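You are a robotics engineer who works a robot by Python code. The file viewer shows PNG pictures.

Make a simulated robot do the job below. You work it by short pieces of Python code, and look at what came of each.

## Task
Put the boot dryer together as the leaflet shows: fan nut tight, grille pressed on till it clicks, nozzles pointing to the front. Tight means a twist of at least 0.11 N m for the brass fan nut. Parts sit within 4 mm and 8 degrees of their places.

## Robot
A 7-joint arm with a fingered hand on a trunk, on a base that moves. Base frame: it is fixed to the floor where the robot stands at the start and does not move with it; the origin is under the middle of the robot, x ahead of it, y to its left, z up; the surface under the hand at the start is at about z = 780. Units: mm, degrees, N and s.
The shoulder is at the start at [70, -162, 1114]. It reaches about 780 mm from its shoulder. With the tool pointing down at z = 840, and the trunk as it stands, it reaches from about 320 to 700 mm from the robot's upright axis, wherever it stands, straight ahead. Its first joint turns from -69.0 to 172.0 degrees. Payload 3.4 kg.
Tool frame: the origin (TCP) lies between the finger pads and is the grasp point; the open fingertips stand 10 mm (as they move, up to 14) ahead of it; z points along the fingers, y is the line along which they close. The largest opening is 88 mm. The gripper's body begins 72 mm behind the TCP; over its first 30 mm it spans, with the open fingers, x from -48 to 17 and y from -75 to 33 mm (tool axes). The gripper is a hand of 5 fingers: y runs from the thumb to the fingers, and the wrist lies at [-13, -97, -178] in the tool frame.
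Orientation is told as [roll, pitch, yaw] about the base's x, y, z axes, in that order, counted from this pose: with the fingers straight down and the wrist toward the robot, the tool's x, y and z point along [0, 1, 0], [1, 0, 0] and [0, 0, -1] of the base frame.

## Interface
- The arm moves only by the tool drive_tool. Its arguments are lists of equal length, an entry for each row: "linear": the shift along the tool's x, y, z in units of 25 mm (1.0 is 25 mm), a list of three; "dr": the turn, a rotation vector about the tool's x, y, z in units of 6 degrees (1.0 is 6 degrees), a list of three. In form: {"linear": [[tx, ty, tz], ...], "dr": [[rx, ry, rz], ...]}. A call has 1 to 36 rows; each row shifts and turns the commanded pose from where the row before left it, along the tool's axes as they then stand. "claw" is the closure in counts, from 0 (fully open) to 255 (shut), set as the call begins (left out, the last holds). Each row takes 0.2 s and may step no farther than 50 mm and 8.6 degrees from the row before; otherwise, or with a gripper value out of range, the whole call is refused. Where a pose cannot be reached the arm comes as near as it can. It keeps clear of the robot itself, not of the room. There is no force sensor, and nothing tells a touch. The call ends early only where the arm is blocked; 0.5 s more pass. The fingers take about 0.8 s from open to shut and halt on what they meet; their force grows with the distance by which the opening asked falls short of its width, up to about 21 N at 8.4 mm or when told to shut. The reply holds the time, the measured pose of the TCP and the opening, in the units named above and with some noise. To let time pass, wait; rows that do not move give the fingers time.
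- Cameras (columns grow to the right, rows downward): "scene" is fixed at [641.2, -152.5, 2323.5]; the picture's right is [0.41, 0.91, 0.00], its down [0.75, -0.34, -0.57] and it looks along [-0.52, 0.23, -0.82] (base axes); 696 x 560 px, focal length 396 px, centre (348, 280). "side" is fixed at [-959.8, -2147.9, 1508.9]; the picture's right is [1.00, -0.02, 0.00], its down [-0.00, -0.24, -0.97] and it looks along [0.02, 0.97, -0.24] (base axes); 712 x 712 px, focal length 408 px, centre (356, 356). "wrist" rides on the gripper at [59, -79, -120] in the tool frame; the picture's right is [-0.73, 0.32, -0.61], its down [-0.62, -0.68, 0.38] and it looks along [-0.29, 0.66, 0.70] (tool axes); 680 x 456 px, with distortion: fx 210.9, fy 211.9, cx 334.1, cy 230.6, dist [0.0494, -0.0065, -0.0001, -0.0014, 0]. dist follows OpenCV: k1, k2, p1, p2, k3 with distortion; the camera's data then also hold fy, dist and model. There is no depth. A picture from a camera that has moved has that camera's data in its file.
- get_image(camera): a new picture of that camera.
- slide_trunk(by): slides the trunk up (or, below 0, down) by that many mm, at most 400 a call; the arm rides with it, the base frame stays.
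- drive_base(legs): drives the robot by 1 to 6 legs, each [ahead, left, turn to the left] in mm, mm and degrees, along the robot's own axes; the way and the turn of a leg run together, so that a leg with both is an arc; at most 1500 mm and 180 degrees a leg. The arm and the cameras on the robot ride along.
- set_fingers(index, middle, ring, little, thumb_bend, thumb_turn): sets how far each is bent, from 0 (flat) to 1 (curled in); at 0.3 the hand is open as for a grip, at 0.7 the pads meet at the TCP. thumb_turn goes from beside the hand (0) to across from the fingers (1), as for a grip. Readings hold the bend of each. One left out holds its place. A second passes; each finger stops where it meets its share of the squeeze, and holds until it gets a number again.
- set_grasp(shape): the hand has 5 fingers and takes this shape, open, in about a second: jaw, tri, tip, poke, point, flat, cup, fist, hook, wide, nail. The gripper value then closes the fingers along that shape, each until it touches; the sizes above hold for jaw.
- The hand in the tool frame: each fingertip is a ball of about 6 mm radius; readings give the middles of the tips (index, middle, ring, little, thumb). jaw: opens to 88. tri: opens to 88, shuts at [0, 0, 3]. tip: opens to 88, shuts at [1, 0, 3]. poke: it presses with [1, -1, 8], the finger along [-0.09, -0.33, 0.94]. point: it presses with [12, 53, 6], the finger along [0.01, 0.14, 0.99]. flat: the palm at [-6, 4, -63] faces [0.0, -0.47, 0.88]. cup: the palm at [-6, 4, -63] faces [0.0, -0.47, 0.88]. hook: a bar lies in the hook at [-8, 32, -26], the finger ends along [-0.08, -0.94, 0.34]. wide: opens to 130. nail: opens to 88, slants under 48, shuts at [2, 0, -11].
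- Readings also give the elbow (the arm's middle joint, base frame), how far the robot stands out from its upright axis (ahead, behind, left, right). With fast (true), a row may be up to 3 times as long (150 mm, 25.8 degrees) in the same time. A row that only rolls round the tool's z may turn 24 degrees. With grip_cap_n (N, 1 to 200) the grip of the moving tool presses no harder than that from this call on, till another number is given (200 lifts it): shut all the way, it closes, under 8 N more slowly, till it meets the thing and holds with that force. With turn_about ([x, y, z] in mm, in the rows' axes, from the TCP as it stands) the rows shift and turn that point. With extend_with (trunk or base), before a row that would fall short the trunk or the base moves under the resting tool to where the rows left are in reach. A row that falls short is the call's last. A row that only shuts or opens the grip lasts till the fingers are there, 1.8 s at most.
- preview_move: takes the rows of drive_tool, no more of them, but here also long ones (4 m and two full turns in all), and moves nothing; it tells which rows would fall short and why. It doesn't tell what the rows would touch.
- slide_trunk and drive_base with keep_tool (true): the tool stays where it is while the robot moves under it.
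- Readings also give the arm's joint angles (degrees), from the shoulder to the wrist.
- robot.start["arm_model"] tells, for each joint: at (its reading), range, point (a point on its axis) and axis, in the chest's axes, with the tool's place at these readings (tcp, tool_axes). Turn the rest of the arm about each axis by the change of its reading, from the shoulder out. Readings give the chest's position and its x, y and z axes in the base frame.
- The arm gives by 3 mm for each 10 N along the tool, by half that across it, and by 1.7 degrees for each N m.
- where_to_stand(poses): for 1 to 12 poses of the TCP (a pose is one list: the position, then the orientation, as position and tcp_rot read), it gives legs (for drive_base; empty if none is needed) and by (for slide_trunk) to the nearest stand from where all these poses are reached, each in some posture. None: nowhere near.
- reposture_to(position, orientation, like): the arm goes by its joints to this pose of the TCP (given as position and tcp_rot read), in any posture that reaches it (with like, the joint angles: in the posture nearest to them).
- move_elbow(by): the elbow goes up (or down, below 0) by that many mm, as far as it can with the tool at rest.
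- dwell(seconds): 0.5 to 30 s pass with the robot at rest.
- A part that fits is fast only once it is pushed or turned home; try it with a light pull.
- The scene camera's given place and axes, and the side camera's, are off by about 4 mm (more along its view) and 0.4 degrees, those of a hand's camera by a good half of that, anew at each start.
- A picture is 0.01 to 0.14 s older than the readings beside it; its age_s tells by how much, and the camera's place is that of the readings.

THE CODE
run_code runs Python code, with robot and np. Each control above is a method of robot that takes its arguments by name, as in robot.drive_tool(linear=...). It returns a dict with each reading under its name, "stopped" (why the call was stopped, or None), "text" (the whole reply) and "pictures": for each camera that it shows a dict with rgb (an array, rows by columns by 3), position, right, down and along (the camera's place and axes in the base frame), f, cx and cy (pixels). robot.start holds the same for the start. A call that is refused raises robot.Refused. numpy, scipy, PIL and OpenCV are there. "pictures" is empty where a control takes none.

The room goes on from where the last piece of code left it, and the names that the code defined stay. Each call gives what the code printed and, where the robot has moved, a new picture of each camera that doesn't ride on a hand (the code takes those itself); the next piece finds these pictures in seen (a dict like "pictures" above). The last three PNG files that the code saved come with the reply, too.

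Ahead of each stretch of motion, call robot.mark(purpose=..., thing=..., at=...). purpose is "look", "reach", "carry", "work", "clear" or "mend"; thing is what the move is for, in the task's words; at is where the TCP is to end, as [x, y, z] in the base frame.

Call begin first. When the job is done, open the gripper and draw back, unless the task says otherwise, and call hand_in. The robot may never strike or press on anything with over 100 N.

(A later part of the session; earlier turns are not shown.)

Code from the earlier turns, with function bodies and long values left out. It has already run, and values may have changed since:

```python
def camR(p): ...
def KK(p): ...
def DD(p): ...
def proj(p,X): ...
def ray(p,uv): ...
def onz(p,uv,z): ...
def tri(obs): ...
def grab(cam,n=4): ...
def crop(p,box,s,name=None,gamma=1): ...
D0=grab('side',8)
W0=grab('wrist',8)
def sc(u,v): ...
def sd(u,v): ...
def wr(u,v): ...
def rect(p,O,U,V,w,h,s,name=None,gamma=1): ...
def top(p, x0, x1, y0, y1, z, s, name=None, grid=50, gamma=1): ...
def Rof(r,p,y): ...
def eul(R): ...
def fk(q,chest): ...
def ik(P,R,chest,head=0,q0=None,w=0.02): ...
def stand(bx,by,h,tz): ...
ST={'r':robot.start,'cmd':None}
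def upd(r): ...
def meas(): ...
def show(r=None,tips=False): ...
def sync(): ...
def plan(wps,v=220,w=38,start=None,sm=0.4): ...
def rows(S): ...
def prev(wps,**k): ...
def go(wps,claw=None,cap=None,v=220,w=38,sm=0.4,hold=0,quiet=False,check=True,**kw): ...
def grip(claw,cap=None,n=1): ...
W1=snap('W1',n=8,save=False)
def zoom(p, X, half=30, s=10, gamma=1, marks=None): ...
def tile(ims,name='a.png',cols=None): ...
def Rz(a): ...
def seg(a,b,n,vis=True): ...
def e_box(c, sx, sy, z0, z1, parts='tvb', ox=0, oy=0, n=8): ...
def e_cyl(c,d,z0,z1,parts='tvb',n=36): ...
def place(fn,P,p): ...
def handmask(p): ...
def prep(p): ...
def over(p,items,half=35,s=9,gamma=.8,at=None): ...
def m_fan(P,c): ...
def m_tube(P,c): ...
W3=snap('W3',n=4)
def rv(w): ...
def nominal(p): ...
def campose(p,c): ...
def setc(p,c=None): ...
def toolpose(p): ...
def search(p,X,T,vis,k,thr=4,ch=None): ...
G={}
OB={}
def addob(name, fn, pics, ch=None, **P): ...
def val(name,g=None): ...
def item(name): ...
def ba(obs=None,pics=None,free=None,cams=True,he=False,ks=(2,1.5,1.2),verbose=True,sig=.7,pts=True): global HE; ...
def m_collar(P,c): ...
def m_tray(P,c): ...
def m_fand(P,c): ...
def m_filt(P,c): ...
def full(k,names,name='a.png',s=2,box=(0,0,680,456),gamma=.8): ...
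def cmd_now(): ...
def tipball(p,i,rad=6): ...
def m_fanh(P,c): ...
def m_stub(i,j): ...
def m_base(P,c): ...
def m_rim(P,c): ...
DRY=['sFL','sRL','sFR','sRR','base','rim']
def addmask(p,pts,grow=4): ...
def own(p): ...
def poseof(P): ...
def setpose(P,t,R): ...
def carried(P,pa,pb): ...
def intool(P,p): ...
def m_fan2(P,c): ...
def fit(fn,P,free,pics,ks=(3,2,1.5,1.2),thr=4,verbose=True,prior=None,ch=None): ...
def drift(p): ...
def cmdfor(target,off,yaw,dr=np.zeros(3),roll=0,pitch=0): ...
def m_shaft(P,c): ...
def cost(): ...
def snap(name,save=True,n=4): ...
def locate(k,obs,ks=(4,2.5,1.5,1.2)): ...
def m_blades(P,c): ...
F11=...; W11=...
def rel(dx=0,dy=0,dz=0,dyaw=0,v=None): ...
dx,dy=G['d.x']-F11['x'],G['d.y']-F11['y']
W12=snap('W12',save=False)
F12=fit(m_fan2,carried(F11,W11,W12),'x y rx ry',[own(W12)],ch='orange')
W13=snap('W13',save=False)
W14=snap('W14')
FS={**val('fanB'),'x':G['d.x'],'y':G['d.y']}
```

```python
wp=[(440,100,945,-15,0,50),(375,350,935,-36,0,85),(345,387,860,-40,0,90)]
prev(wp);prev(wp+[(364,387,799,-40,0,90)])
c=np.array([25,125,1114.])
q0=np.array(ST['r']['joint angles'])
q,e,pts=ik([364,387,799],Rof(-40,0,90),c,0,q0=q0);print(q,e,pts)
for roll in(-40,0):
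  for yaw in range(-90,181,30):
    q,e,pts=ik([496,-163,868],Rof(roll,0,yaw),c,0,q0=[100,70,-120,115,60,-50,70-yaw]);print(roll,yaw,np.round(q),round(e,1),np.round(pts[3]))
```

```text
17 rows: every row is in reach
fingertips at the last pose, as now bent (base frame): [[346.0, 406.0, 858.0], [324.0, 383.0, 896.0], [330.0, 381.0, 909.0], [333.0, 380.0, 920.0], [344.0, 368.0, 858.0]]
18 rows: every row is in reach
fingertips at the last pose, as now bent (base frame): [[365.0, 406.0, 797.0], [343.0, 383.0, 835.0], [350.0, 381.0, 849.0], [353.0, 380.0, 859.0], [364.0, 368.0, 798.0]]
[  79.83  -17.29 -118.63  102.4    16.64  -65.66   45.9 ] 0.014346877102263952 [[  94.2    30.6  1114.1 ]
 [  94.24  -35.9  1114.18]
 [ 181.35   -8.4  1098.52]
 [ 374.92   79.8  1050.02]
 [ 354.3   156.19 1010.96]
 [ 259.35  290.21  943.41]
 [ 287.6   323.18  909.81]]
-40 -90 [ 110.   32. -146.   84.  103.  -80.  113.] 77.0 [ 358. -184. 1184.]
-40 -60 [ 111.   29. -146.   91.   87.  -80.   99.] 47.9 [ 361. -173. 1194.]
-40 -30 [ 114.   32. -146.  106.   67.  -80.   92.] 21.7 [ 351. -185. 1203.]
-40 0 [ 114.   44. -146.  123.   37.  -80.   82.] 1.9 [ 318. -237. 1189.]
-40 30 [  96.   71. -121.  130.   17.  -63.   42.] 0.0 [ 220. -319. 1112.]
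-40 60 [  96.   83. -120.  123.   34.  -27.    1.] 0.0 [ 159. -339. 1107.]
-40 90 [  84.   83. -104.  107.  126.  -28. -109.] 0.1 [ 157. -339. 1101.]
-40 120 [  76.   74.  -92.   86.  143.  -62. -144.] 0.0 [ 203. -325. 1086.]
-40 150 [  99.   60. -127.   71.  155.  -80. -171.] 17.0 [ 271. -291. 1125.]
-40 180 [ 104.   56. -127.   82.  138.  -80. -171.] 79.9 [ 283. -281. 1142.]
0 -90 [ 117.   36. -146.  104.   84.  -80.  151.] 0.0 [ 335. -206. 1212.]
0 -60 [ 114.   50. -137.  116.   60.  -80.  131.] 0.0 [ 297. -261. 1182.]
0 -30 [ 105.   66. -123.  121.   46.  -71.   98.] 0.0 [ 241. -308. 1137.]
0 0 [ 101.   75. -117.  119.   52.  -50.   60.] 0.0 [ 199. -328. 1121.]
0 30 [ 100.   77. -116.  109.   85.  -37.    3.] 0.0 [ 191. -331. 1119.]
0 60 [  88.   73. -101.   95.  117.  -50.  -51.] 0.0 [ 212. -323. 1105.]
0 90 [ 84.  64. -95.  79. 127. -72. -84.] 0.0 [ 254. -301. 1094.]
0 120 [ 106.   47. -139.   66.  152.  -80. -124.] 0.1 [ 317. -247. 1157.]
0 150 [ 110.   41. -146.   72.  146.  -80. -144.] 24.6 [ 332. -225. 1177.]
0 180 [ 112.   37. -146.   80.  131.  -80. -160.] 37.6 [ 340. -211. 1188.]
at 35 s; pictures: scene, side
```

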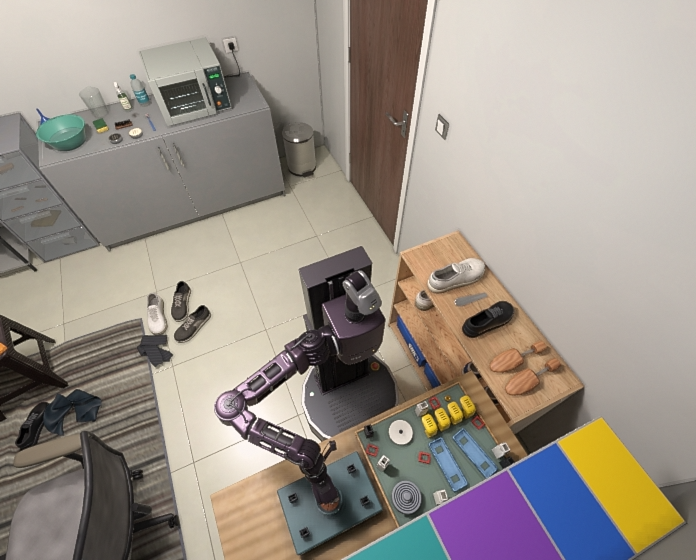

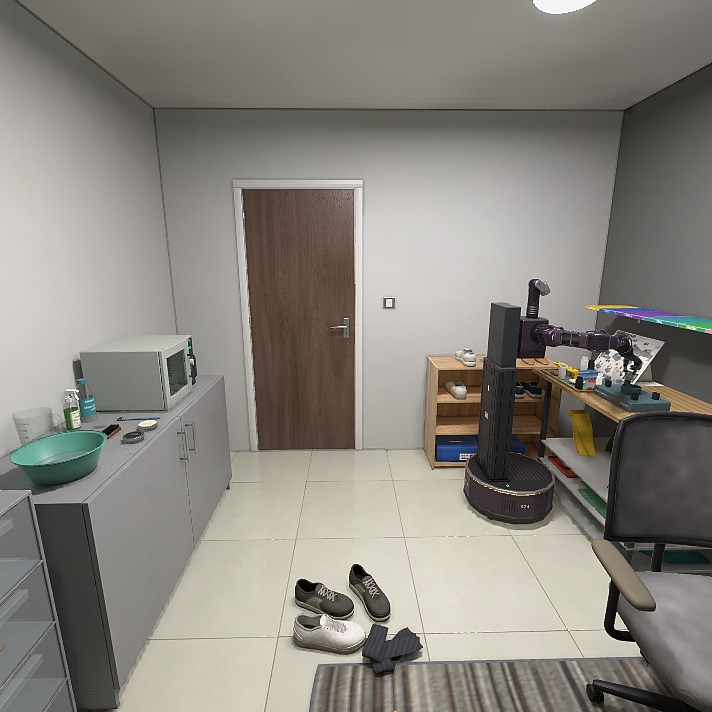

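```python
robot.mark(purpose='reach',thing='fan nut',at=[364,387,800])
go([(440,100,945,-15,0,50),(375,350,935,-36,0,85),(348,387,870,-40,0,90),(350,387,835,-40,0,90,120)],claw=150)
print(ST['r']['fingertips'])
W15=snap('W15')
def m_nut(P,c): return e_cyl(c,P['D'],0,P['h'],'tvb',30)+e_cyl(c,P['d'],0,P['h'],'t',10)
NUT=dict(x=364.3,y=387,z=G['zm'],D=22.5,h=14,d=6)
tile([over(W15,[(m_nut,NUT),item('cC')],70,8,.8)])
```

```text
t 39.7 pos [349.0, 385.6, 836.4] rot [-40.0, 0.0, 89.8] open 36.7 stop None q [70.7, -12.8, -105.3, 108.6, 16.7, -75.9, 29.6] chest [25.1, 126.4, 1112.0]
  cmd [350. 387. 835. -40.   0.  90.] meas-cmd [-1.  -1.4  1.4  0.   0.  -0.2]
[[0.4, 24.3, 2.5], [-7.5, -3.6, -39.6], [-20.8, -6.2, -45.7], [-29.9, -7.9, -52.2], [-0.1, -25.2, 2.6]]
at 40 s; pictures: scene, side, w.png, a.png
```

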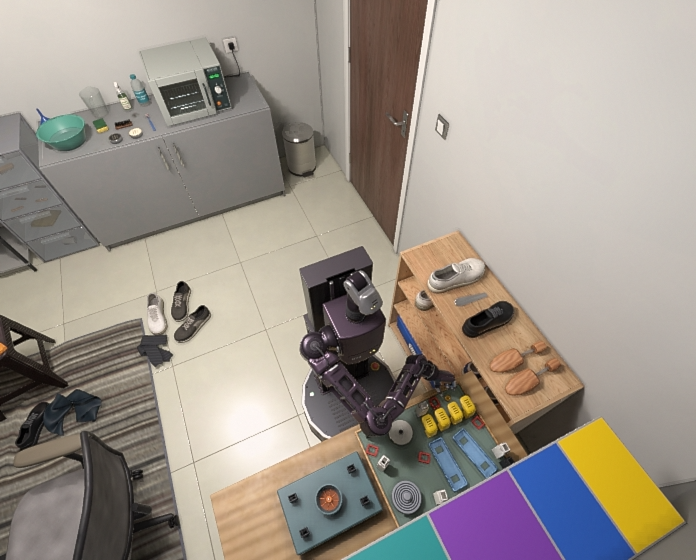

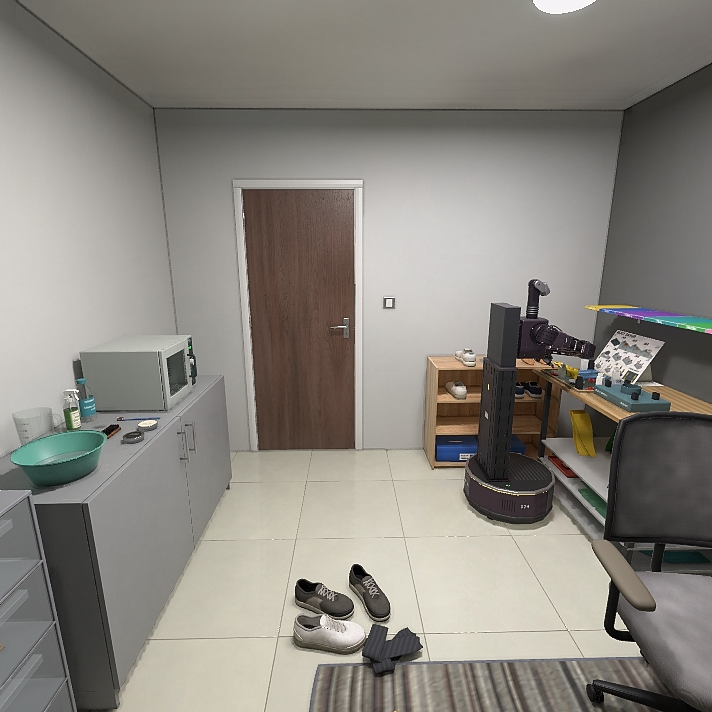

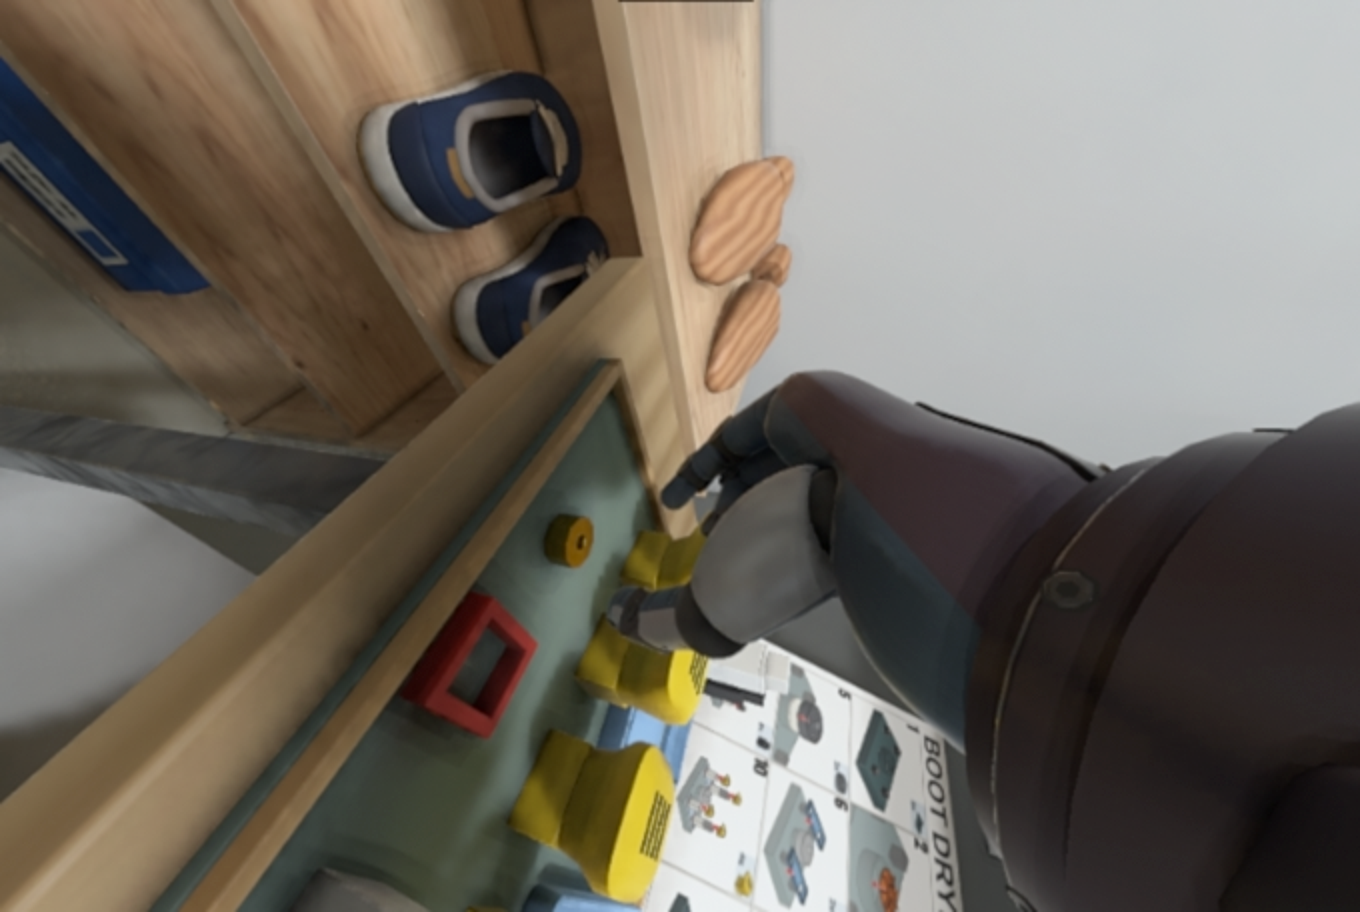

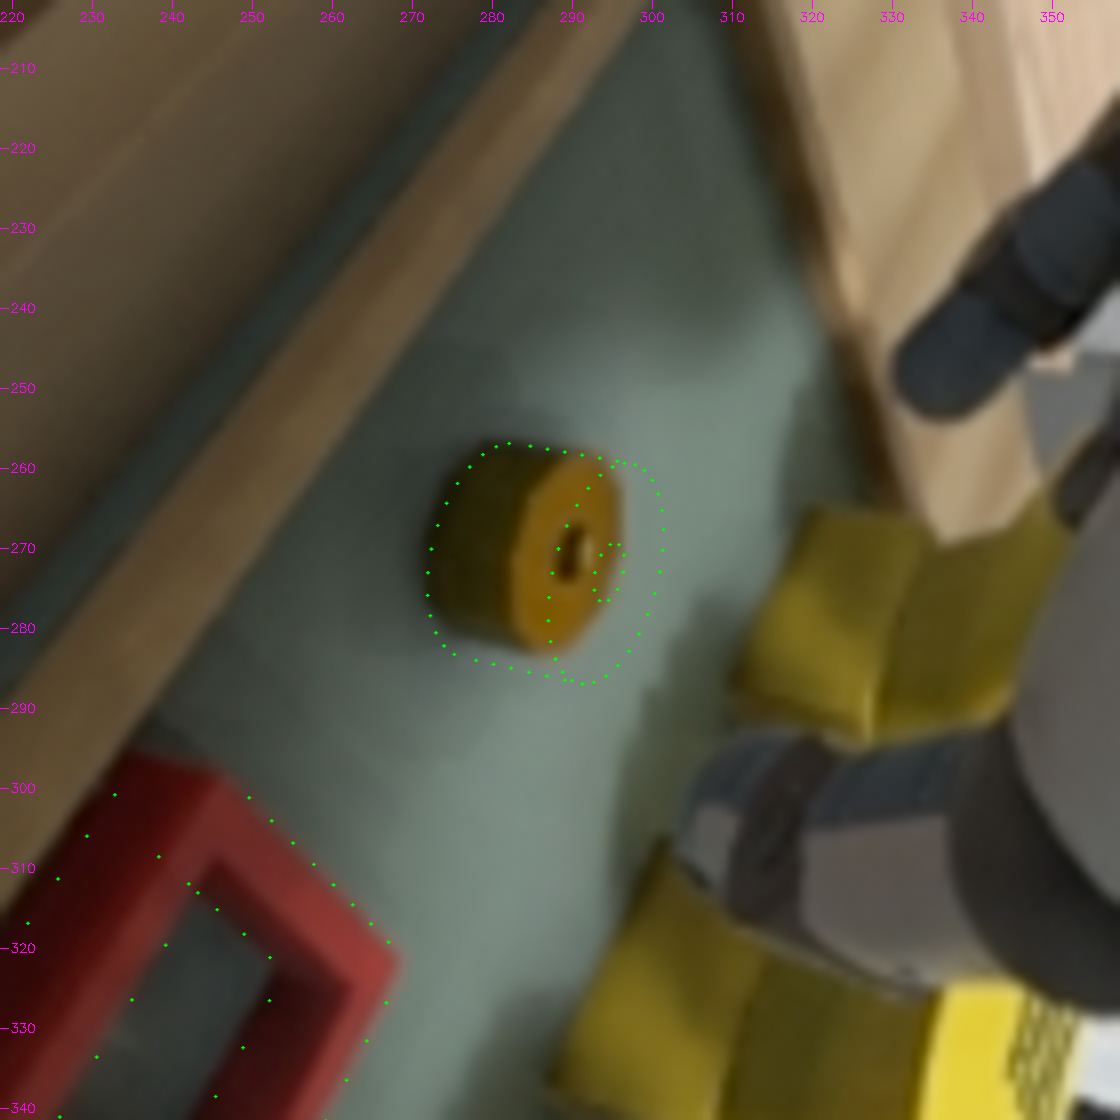

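```python
addob('nut',m_nut,['W1','W15'],None,x=364.3,y=388.5,z='zm',D=21.5,h=11,d=6)
OB['cC']['pics'].append('W15')
for o in('base',): OB[o]['pics']=['W0','W1','W5','W6','W14']
for k in ['W9','W10','W12']:
    for o in OB:
        if k in OB[o]['pics']: OB[o]['pics'].remove(k)
ba(obs=['nut'],cams=False,ks=(3,2),verbose=False)
ba(he=True,ks=(3,2,1.5,1.2))
tile([over(W15,[item('nut')],25,14,.6),over(W15,[item('cC')],45,8,.6),over(W1,[item('nut')],25,14,.8),over(W3,[item('cB')],36,10,.6)],cols=2)
print(toolpose(W15)[0],drift(W15))
```

```text
base.sx=194.28(0.41) base.sy=290.22(0.58) c.h=8.19(0.19) c.ix=21.48(0.14) c.iy=27.05(0.19) c.sx=31.01(0.12) c.sy=37.46(0.16) cA.x=411.23(0.41) cA.y=38.02(0.37) cA.yaw=-43.73(0.45) cB.x=510.90(0.44) cB.y=198.07(0.36) cB.yaw=-36.97(0.35) cC.x=357.25(0.54) cC.y=333.24(0.45) cC.yaw=92.22(0.44) cD.x=488.06(0.65) cD.y=442.06(0.54) cD.yaw=102.07(0.74) d.x=495.45(0.43) d.y=-163.21(0.42) d.yaw=0.24(0.08) d.z=835.70(0.73) fan.D=61.35(0.18) fan.d=17.77(0.19) fan.dh=6.64(0.25) fan.h=18.27(0.22) fan.x=577.83(0.45) fan.y=186.07(0.37) fanB.x=495.72(0.43) fanB.y=-83.33(0.39) filt.D=86.29(0.46) filt.H=21.51(1.70) filt.d=13.19(0.48) filt.h=13.07(1.26) filt.x=399.42(0.47) filt.y=161.57(0.42) nut.D=21.10(0.14) nut.d=5.72(0.32) nut.h=9.81(0.23) nut.x=363.88(0.58) nut.y=387.46(0.51) rim.D=87.70(0.22) rim.d=78.76(0.17) rim.h=35.25(0.17) s.h=32.66(0.17) s.py=208.70(0.37) s.sx=19.15(0.08) s.sy=25.38(0.09) t.ix=21.08(0.14) t.iy=27.33(0.12) t.pitch=103.59(0.17) t1.x=561.24(0.48) t1.y=261.06(0.39) t1.yaw=0.31(0.12) t2.x=570.69(0.58) t2.y=369.12(0.48) t2.yaw=11.83(0.12) zm=787.37(0.71)
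HE [ 0.83 -0.23  0.91 -0.19 -0.25  0.19] [0.31 0.38 0.71 0.06 0.04 0.07]
W15 c-HE [-0.3  -0.11 -0.03 -0.   -0.    0.02] sd [0.49 0.43 0.88]
W2 c-HE [ 0.1   0.09 -0.21 -0.    0.01  0.  ] sd [0.42 0.47 0.77]
W3 c-HE [ 0.1   0.32 -0.6  -0.01 -0.   -0.01] sd [0.45 0.42 0.76]
W4 c-HE [-0.42  0.29 -0.32  0.   -0.01 -0.03] sd [0.45 0.42 0.75]
W5 c-HE [ 0.38 -0.71  0.67 -0.04  0.01  0.04] sd [0.38 0.42 0.77]
W6 c-HE [-0.06  0.31  0.96 -0.   -0.01 -0.01] sd [0.39 0.46 0.74]
W7 c-HE [-1.03  0.45  0.08  0.01  0.01 -0.02] sd [0.38 0.42 0.74]
W8 c-HE [-0.39  0.3   0.05  0.    0.02  0.01] sd [0.38 0.42 0.74]
res cC/W1:52:0.14 cC/W15:50:0.29 cD/W0:40:0.24 cD/W1:49:0.38 t1/W0:48:0.22 t1/W1:48:0.23 t1/W2:48:0.23 t1/W3:37:0.22 t1/W4:33:0.39 t2/W0:48:0.21 t2/W1:48:0.27 t2/W2:48:0.19 fan/W0:66:0.17 fan/W1:65:0.17 fan/W2:66:0.35 fan/W3:60:0.36 filt/W0:50:0.20 filt/W1:45:0.14 sFL/W1:30:0.28 sFL/W5:34:0.76 sFL/W6:34:0.22 sFL/W7:28:0.33 sFL/W8:32:0.80 sFL/W11:33:0.44 sFL/W14:36:0.25 sRL/W1:32:0.38 sRL/W5:28:0.45 sRL/W6:36:0.17 sRL/W7:19:0.53 sRL/W8:33:0.33 sRL/W11:34:0.22 sRL/W14:36:0.12 sFR/W0:36:0.30 sFR/W1:36:0.36 sFR/W5:36:0.23 sFR/W6:10:0.25 sFR/W8:36:0.24 sFR/W11:34:0.29 sFR/W14:36:0.21 sRR/W0:36:0.41 sRR/W1:35:0.35 sRR/W6:36:0.22 sRR/W7:15:0.24 sRR/W14:7:0.17 base/W0:19:0.11 base/W1:32:0.24 base/W5:40:0.34 base/W6:40:0.19 base/W14:25:0.52 rim/W0:47:0.23 rim/W1:70:0.32 rim/W5:25:0.29 rim/W6:50:0.18 rim/W7:37:0.22 rim/W8:26:0.23 rim/W11:42:0.21 rim/W14:53:0.22 fanB/W6:66:0.21 nut/W1:66:0.19 nut/W15:66:0.24
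[349.38 385.75 836.52] [-0.62 -1.25  1.52  0.02 -0.16 -0.22]
at 40 s; pictures: a.png
```

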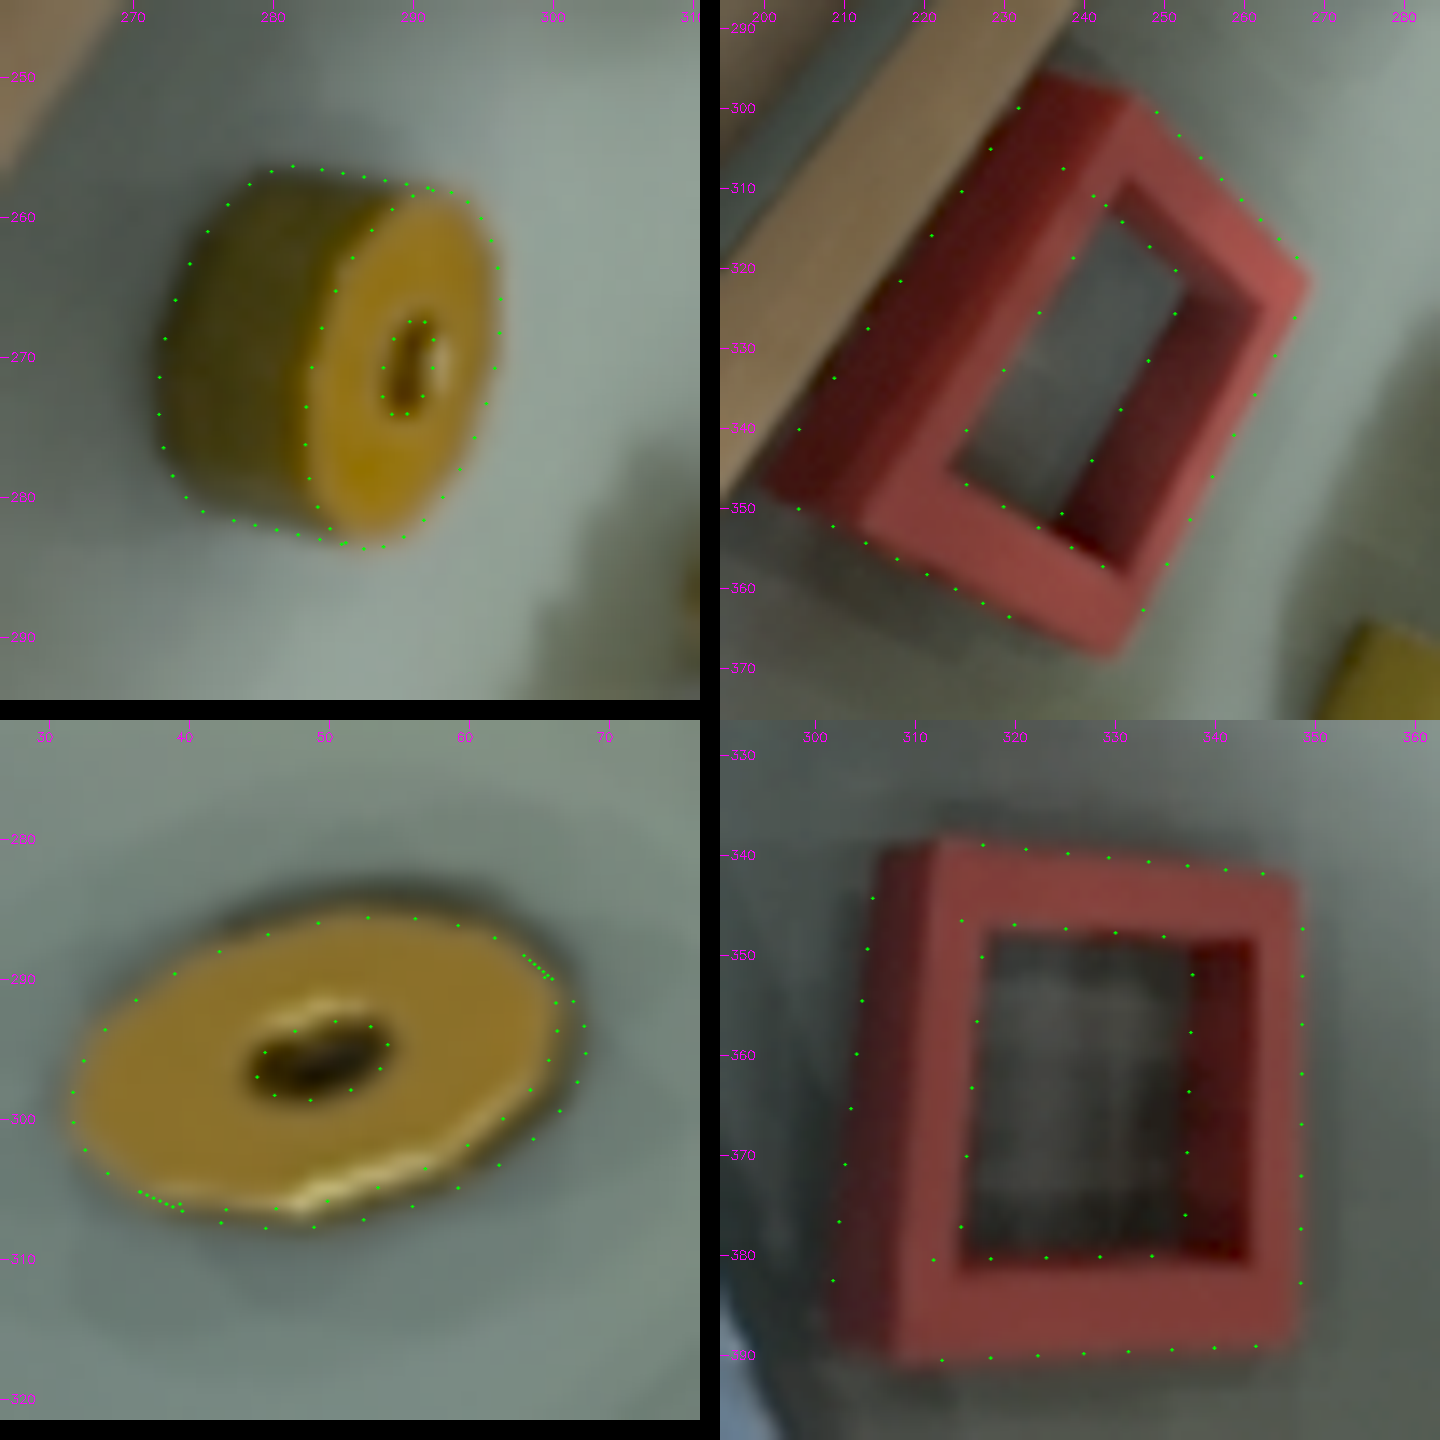

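```python
go([(360,388.2,806,-40,0,90,80),(362,388.2,794.2,-40,0,90,35)],claw=168);print(ST['r']['fingertips'])
W16=snap('W16');locate('W16',['nut','cC'],ks=(2.5,1.5,1.2))
t,R=toolpose(W16);print([t+R@np.array(W16['r']['fingertips'][i]) for i in(0,4)])
tile([over(W16,[item('nut')],40,10,.6),zoom(W16,[364,387.5,793],40,10,.6,[tipball(W16,i) for i in(0,4)])])
```

```text
t 41.3 pos [361.5, 387.8, 795.2] rot [-39.8, -0.1, 89.9] open 28.7 stop None q [56.0, -9.3, -100.5, 102.4, 7.9, -72.1, 16.8] chest [24.9, 126.3, 1112.4]
  cmd [362.  388.2 794.2 -40.    0.   90. ] meas-cmd [-0.5 -0.4  1.   0.2 -0.1 -0.1]
[[0.1, 19.2, 4.3], [-7.0, -2.9, -40.4], [-20.8, -6.2, -45.7], [-30.8, -7.0, -52.1], [0.2, -22.0, 2.2]]

W16 c-HE [-0.86 -0.53 -0.36 -0.    0.    0.01] sd [0.18 0.11 0.31]
res nut/W16:53:0.47 cC/W16:40:0.46
tool [361.17 387.55 796.24] [-39.83  -0.19  89.85] drift [-0.83 -0.65  2.04  0.17 -0.19 -0.15]
[array([363.9 , 406.75, 792.94]), array([362.37, 365.55, 794.35])]
at 41 s; pictures: scene, side, w.png, a.png
```

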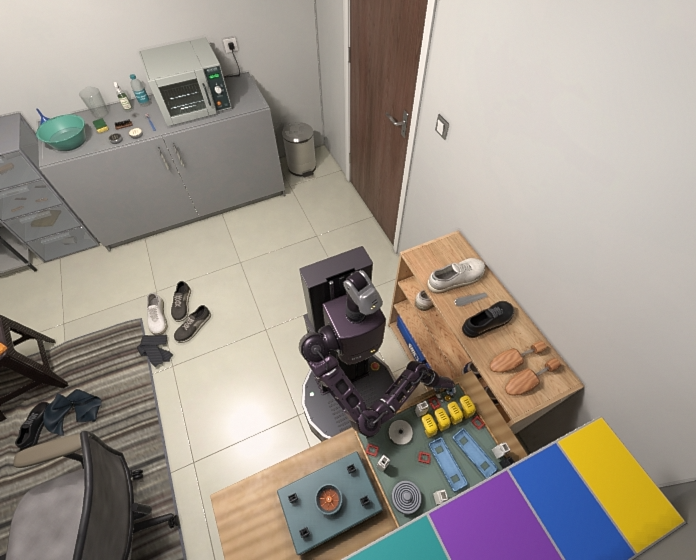

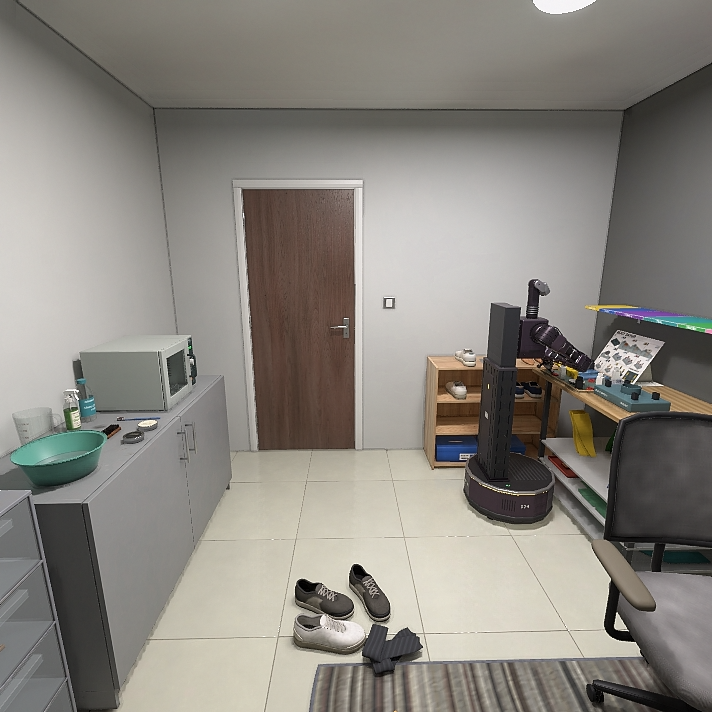

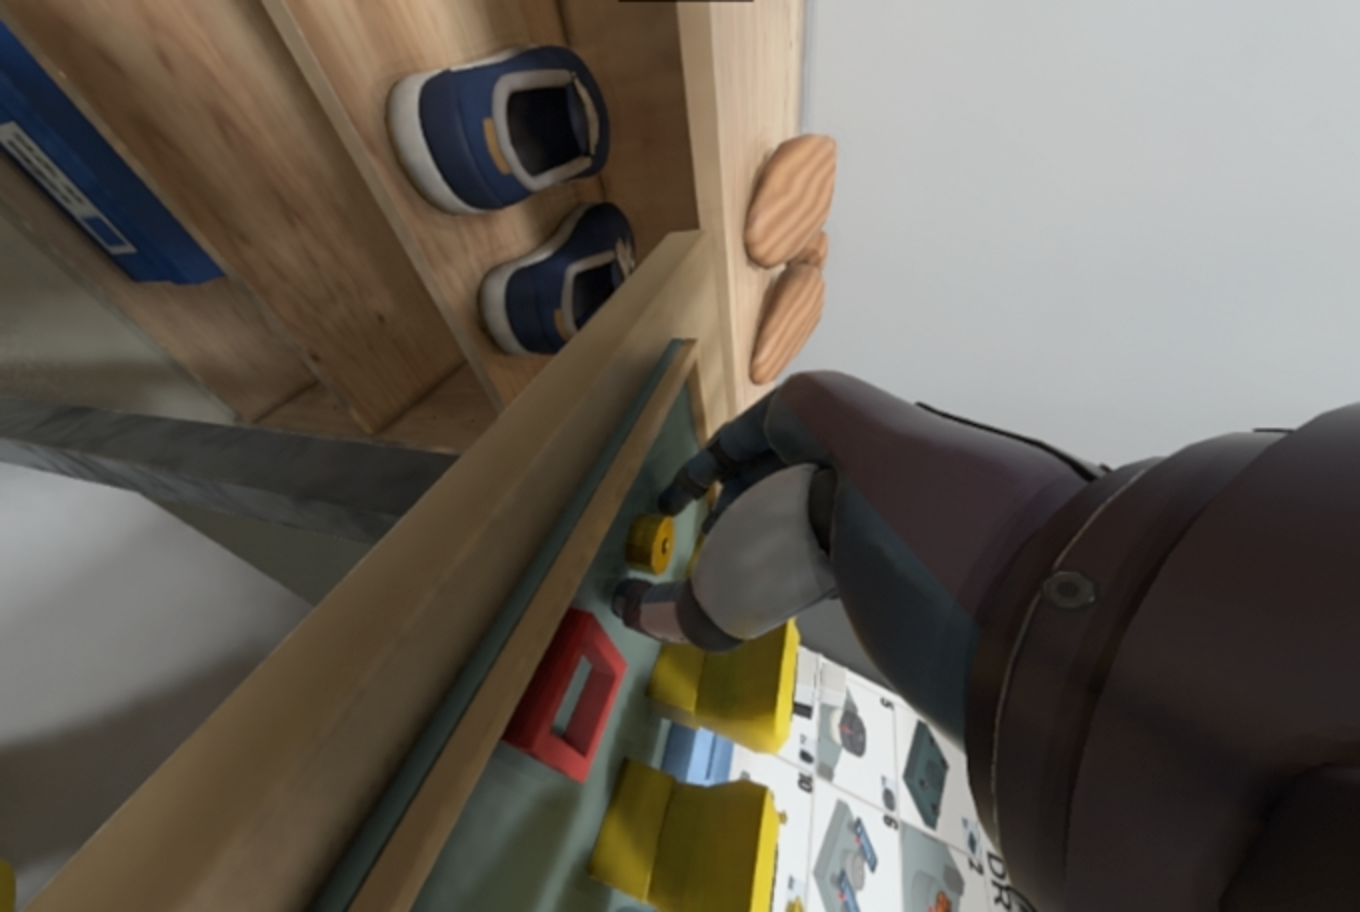

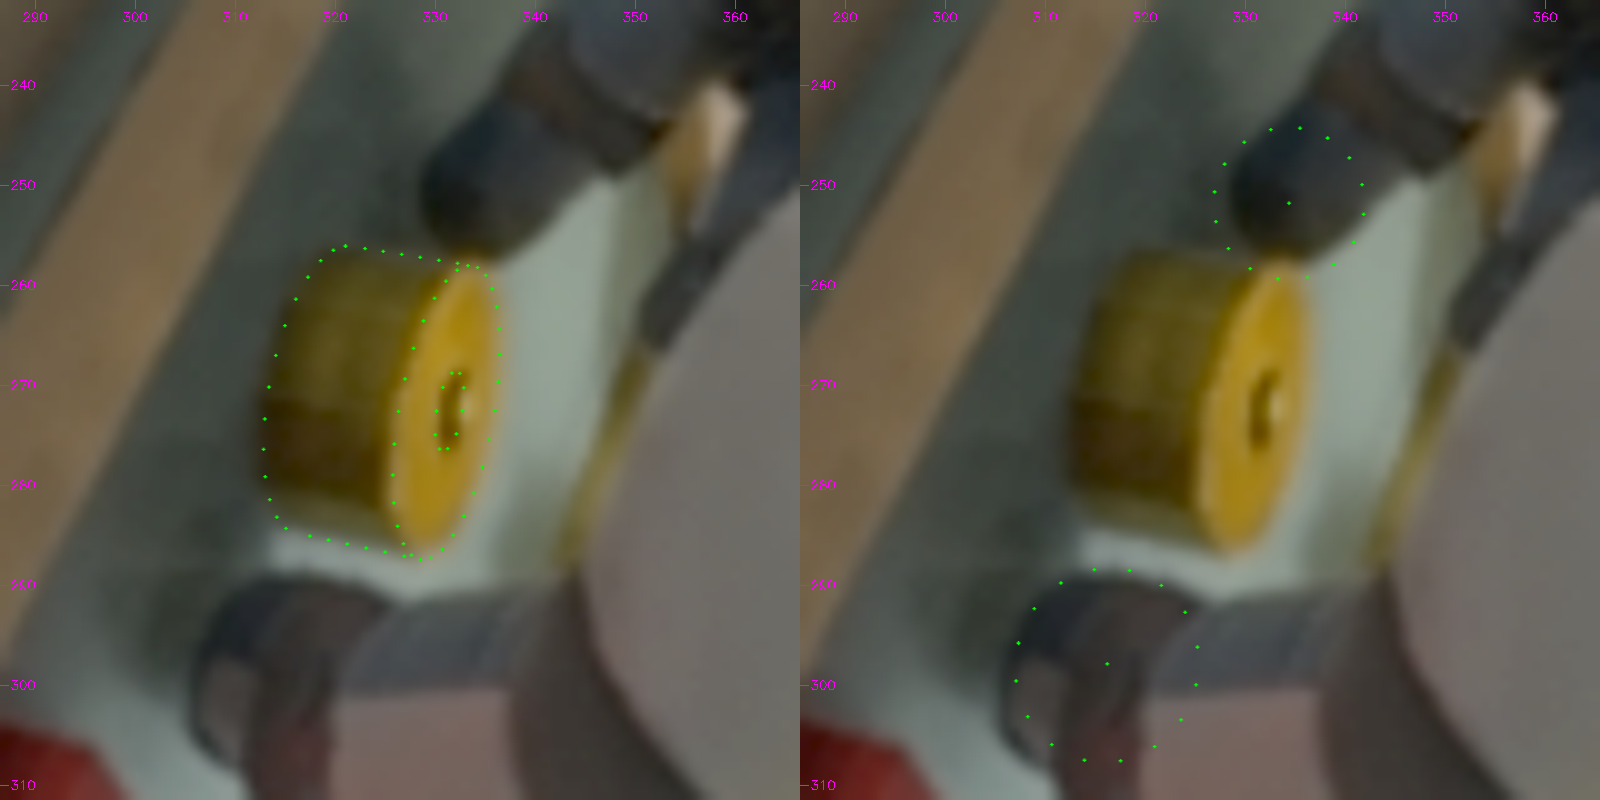

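```python
go([rel(0,0,-.6)],claw=255,cap=5,hold=5);print(ST['r']['fingertips'])
W17=snap('W17',save=False);locate('W17',['cC'],ks=(2.5,1.5,1.2))
N17=fit(m_nut,val('nut'),'x y',[W17]);print(intool(N17,W17)[0])
robot.mark(purpose='carry',thing='fan nut',at=[496,-163,872])
go([rel(-3,0,16,0,40),rel(-12,0,45,0,80)]);print(ST['r']['fingertips'])
W18=snap('W18',save=False)
N18=fit(m_nut,carried(N17,W17,W18),'x y z rx ry',[W18],prior=dict(x=.3,y=.3,z=.3));print(intool(N18,W18))
tile([over(W17,[(m_nut,N17)],30,10,.6),over(W18,[(m_nut,carried(N17,W17,W18))],30,10,.6),over(W18,[(m_nut,N18)],30,10,.6)])
```

```text
t 43.5 pos [358.9, 387.7, 795.9] rot [-40.0, -0.3, 89.9] open 15.0 stop None q [51.4, -8.6, -97.0, 102.5, 5.7, -72.7, 11.6] chest [24.5, 127.1, 1113.5]
  cmd [362.  388.2 793.6 -40.    0.   90. ] meas-cmd [-3.1 -0.5  2.3  0.  -0.3 -0.1]
[[0.2, 12.4, 4.1], [-6.6, -2.0, -48.1], [-20.2, -6.2, -53.4], [-31.0, -5.3, -58.4], [-0.1, -16.1, 2.1]]

W17 c-HE [-0.52 -0.01 -0.25  0.01  0.01 -0.  ] sd [0.29 0.12 0.48]
res cC/W17:40:0.50
tool [359.22 387.44 796.86] [-39.98  -0.38  89.87] drift [-2.78 -0.76  3.26  0.02 -0.38 -0.13]
x=362.31(0.31) y=385.53(0.34) | n 32 res 0.31
[ 3.73 -1.97  9.25]
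t 45.2 pos [349.0, 388.6, 838.5] rot [-39.7, -0.1, 89.9] open 13.6 stop None q [53.3, -10.5, -93.2, 108.4, 9.3, -80.8, 9.7] chest [24.5, 126.6, 1114.9]
  cmd [350.  388.2 838.6 -40.    0.   90. ] meas-cmd [-1.   0.4 -0.1  0.3 -0.1 -0.1]
[[0.7, 12.6, 3.2], [-7.4, -2.8, -46.3], [-21.5, -4.0, -51.8], [-30.5, -6.6, -55.9], [1.5, -17.2, 2.3]]
x=349.32(1.66) y=384.69(1.18) z=830.30(0.75) rx=-1.85(1.61) ry=-2.31(1.30) | n 36 res 0.28
(array([ 4.6 , -4.12,  8.08]), array([[-0.79,  0.02, -0.61],
       [ 0.  ,  1.  ,  0.04],
       [ 0.61,  0.03, -0.79]]))
at 45 s; pictures: scene, side, a.png
```

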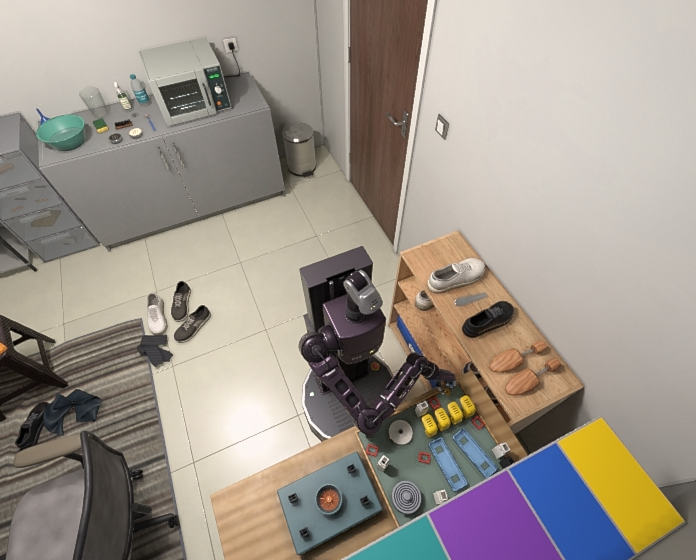

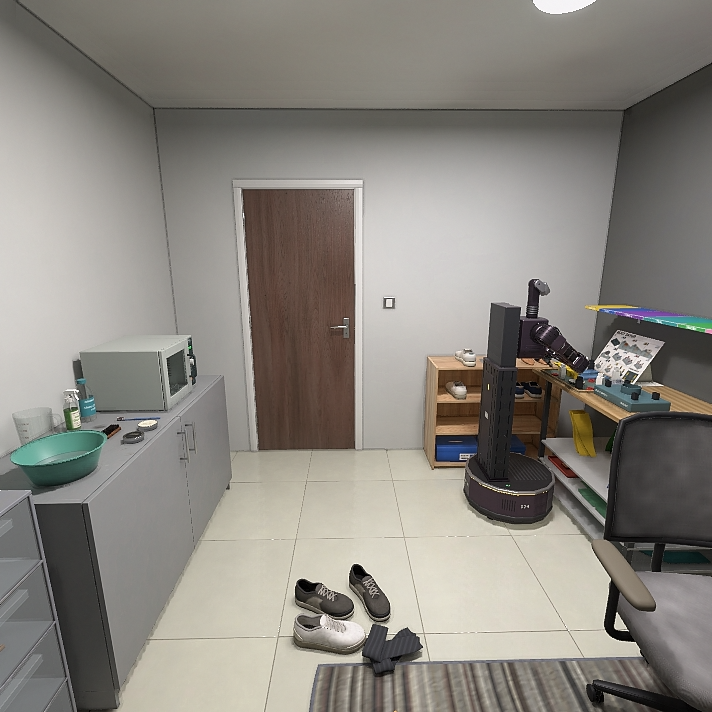

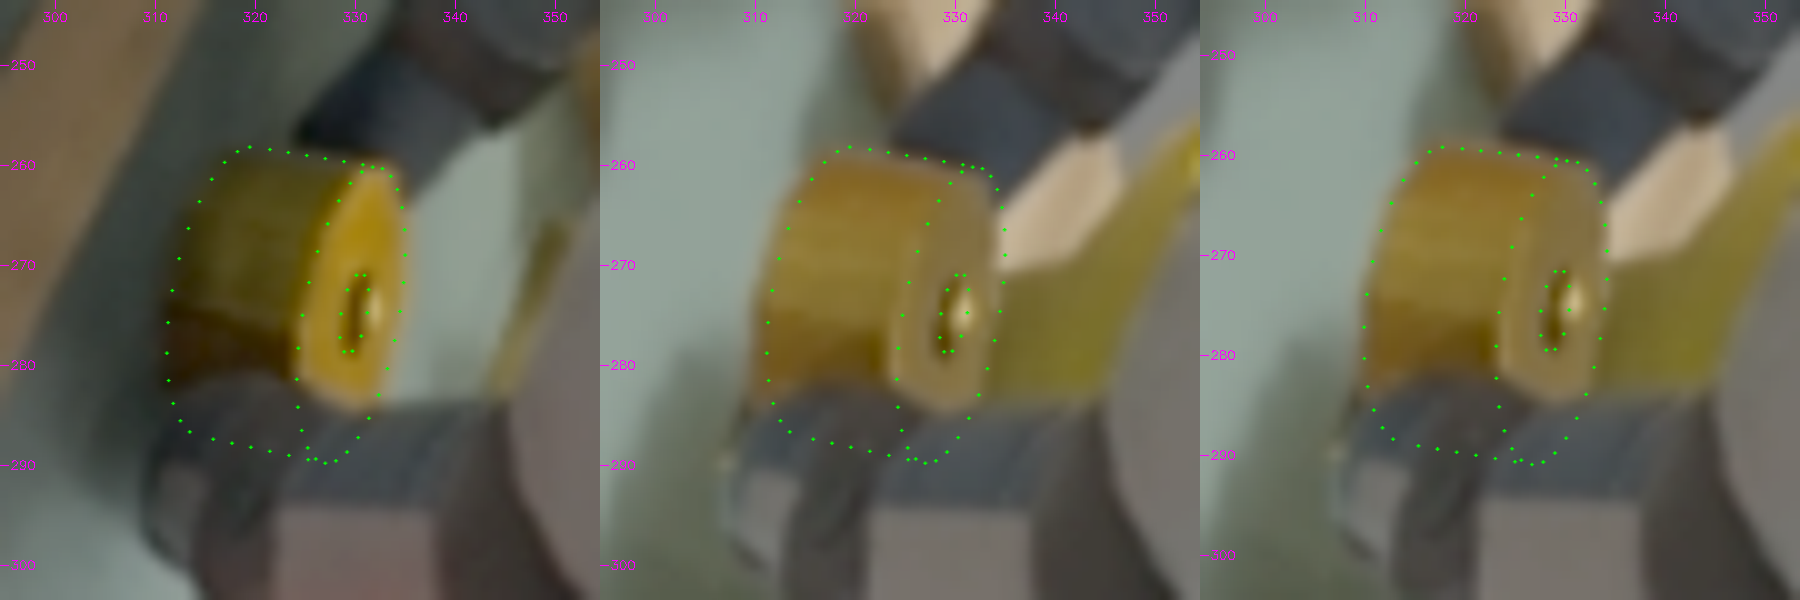

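```python
offN=np.array([4.2,-2.3,9.7])
c=cmdfor([G['d.x'],G['d.y'],869],offN,110,np.array([-.5,0,1.5]),roll=-40);print(c)
wp=[(345,385,925,-40,0,90,160),(400,200,945,-40,0,90),(480,-130,935,-40,0,106),(c[0],c[1],910,-40,0,110,150),(*c,70)]
go(wp,v=200);print(ST['r']['fingertips'])
W19=snap('W19')
def inhand(P,off,Rrel,p):
    t,R=toolpose(p);return setpose(P,t+R@off,R@Rrel)
RN=intool(N18,W18)[1]
full('W19',DRY+[(m_nut,inhand(N18,offN,RN,W19))],'a.png',3,(100,60,560,456));
```

```text
[ 492.33 -162.08  877.63  -40.      0.    110.  ]
t 47.8 pos [413.8, 149.1, 943.7] rot [-39.7, -0.2, 92.7] open 13.2 stop None q [98.4, 38.5, -106.1, 143.8, 33.7, -53.5, 21.2] chest [26.7, 125.5, 1114.0]
  cmd [ 492.33 -162.08  877.63  -40.      0.    110.  ] meas-cmd [-78.53 311.18  66.07   0.3   -0.2  -17.3 ]
[[0.7, 12.6, 3.2], [-7.4, -3.1, -44.9], [-20.3, -5.1, -51.7], [-30.4, -6.3, -56.1], [-0.1, -16.9, 2.1]]
at 48 s; pictures: scene, side, w.png, a.png
```

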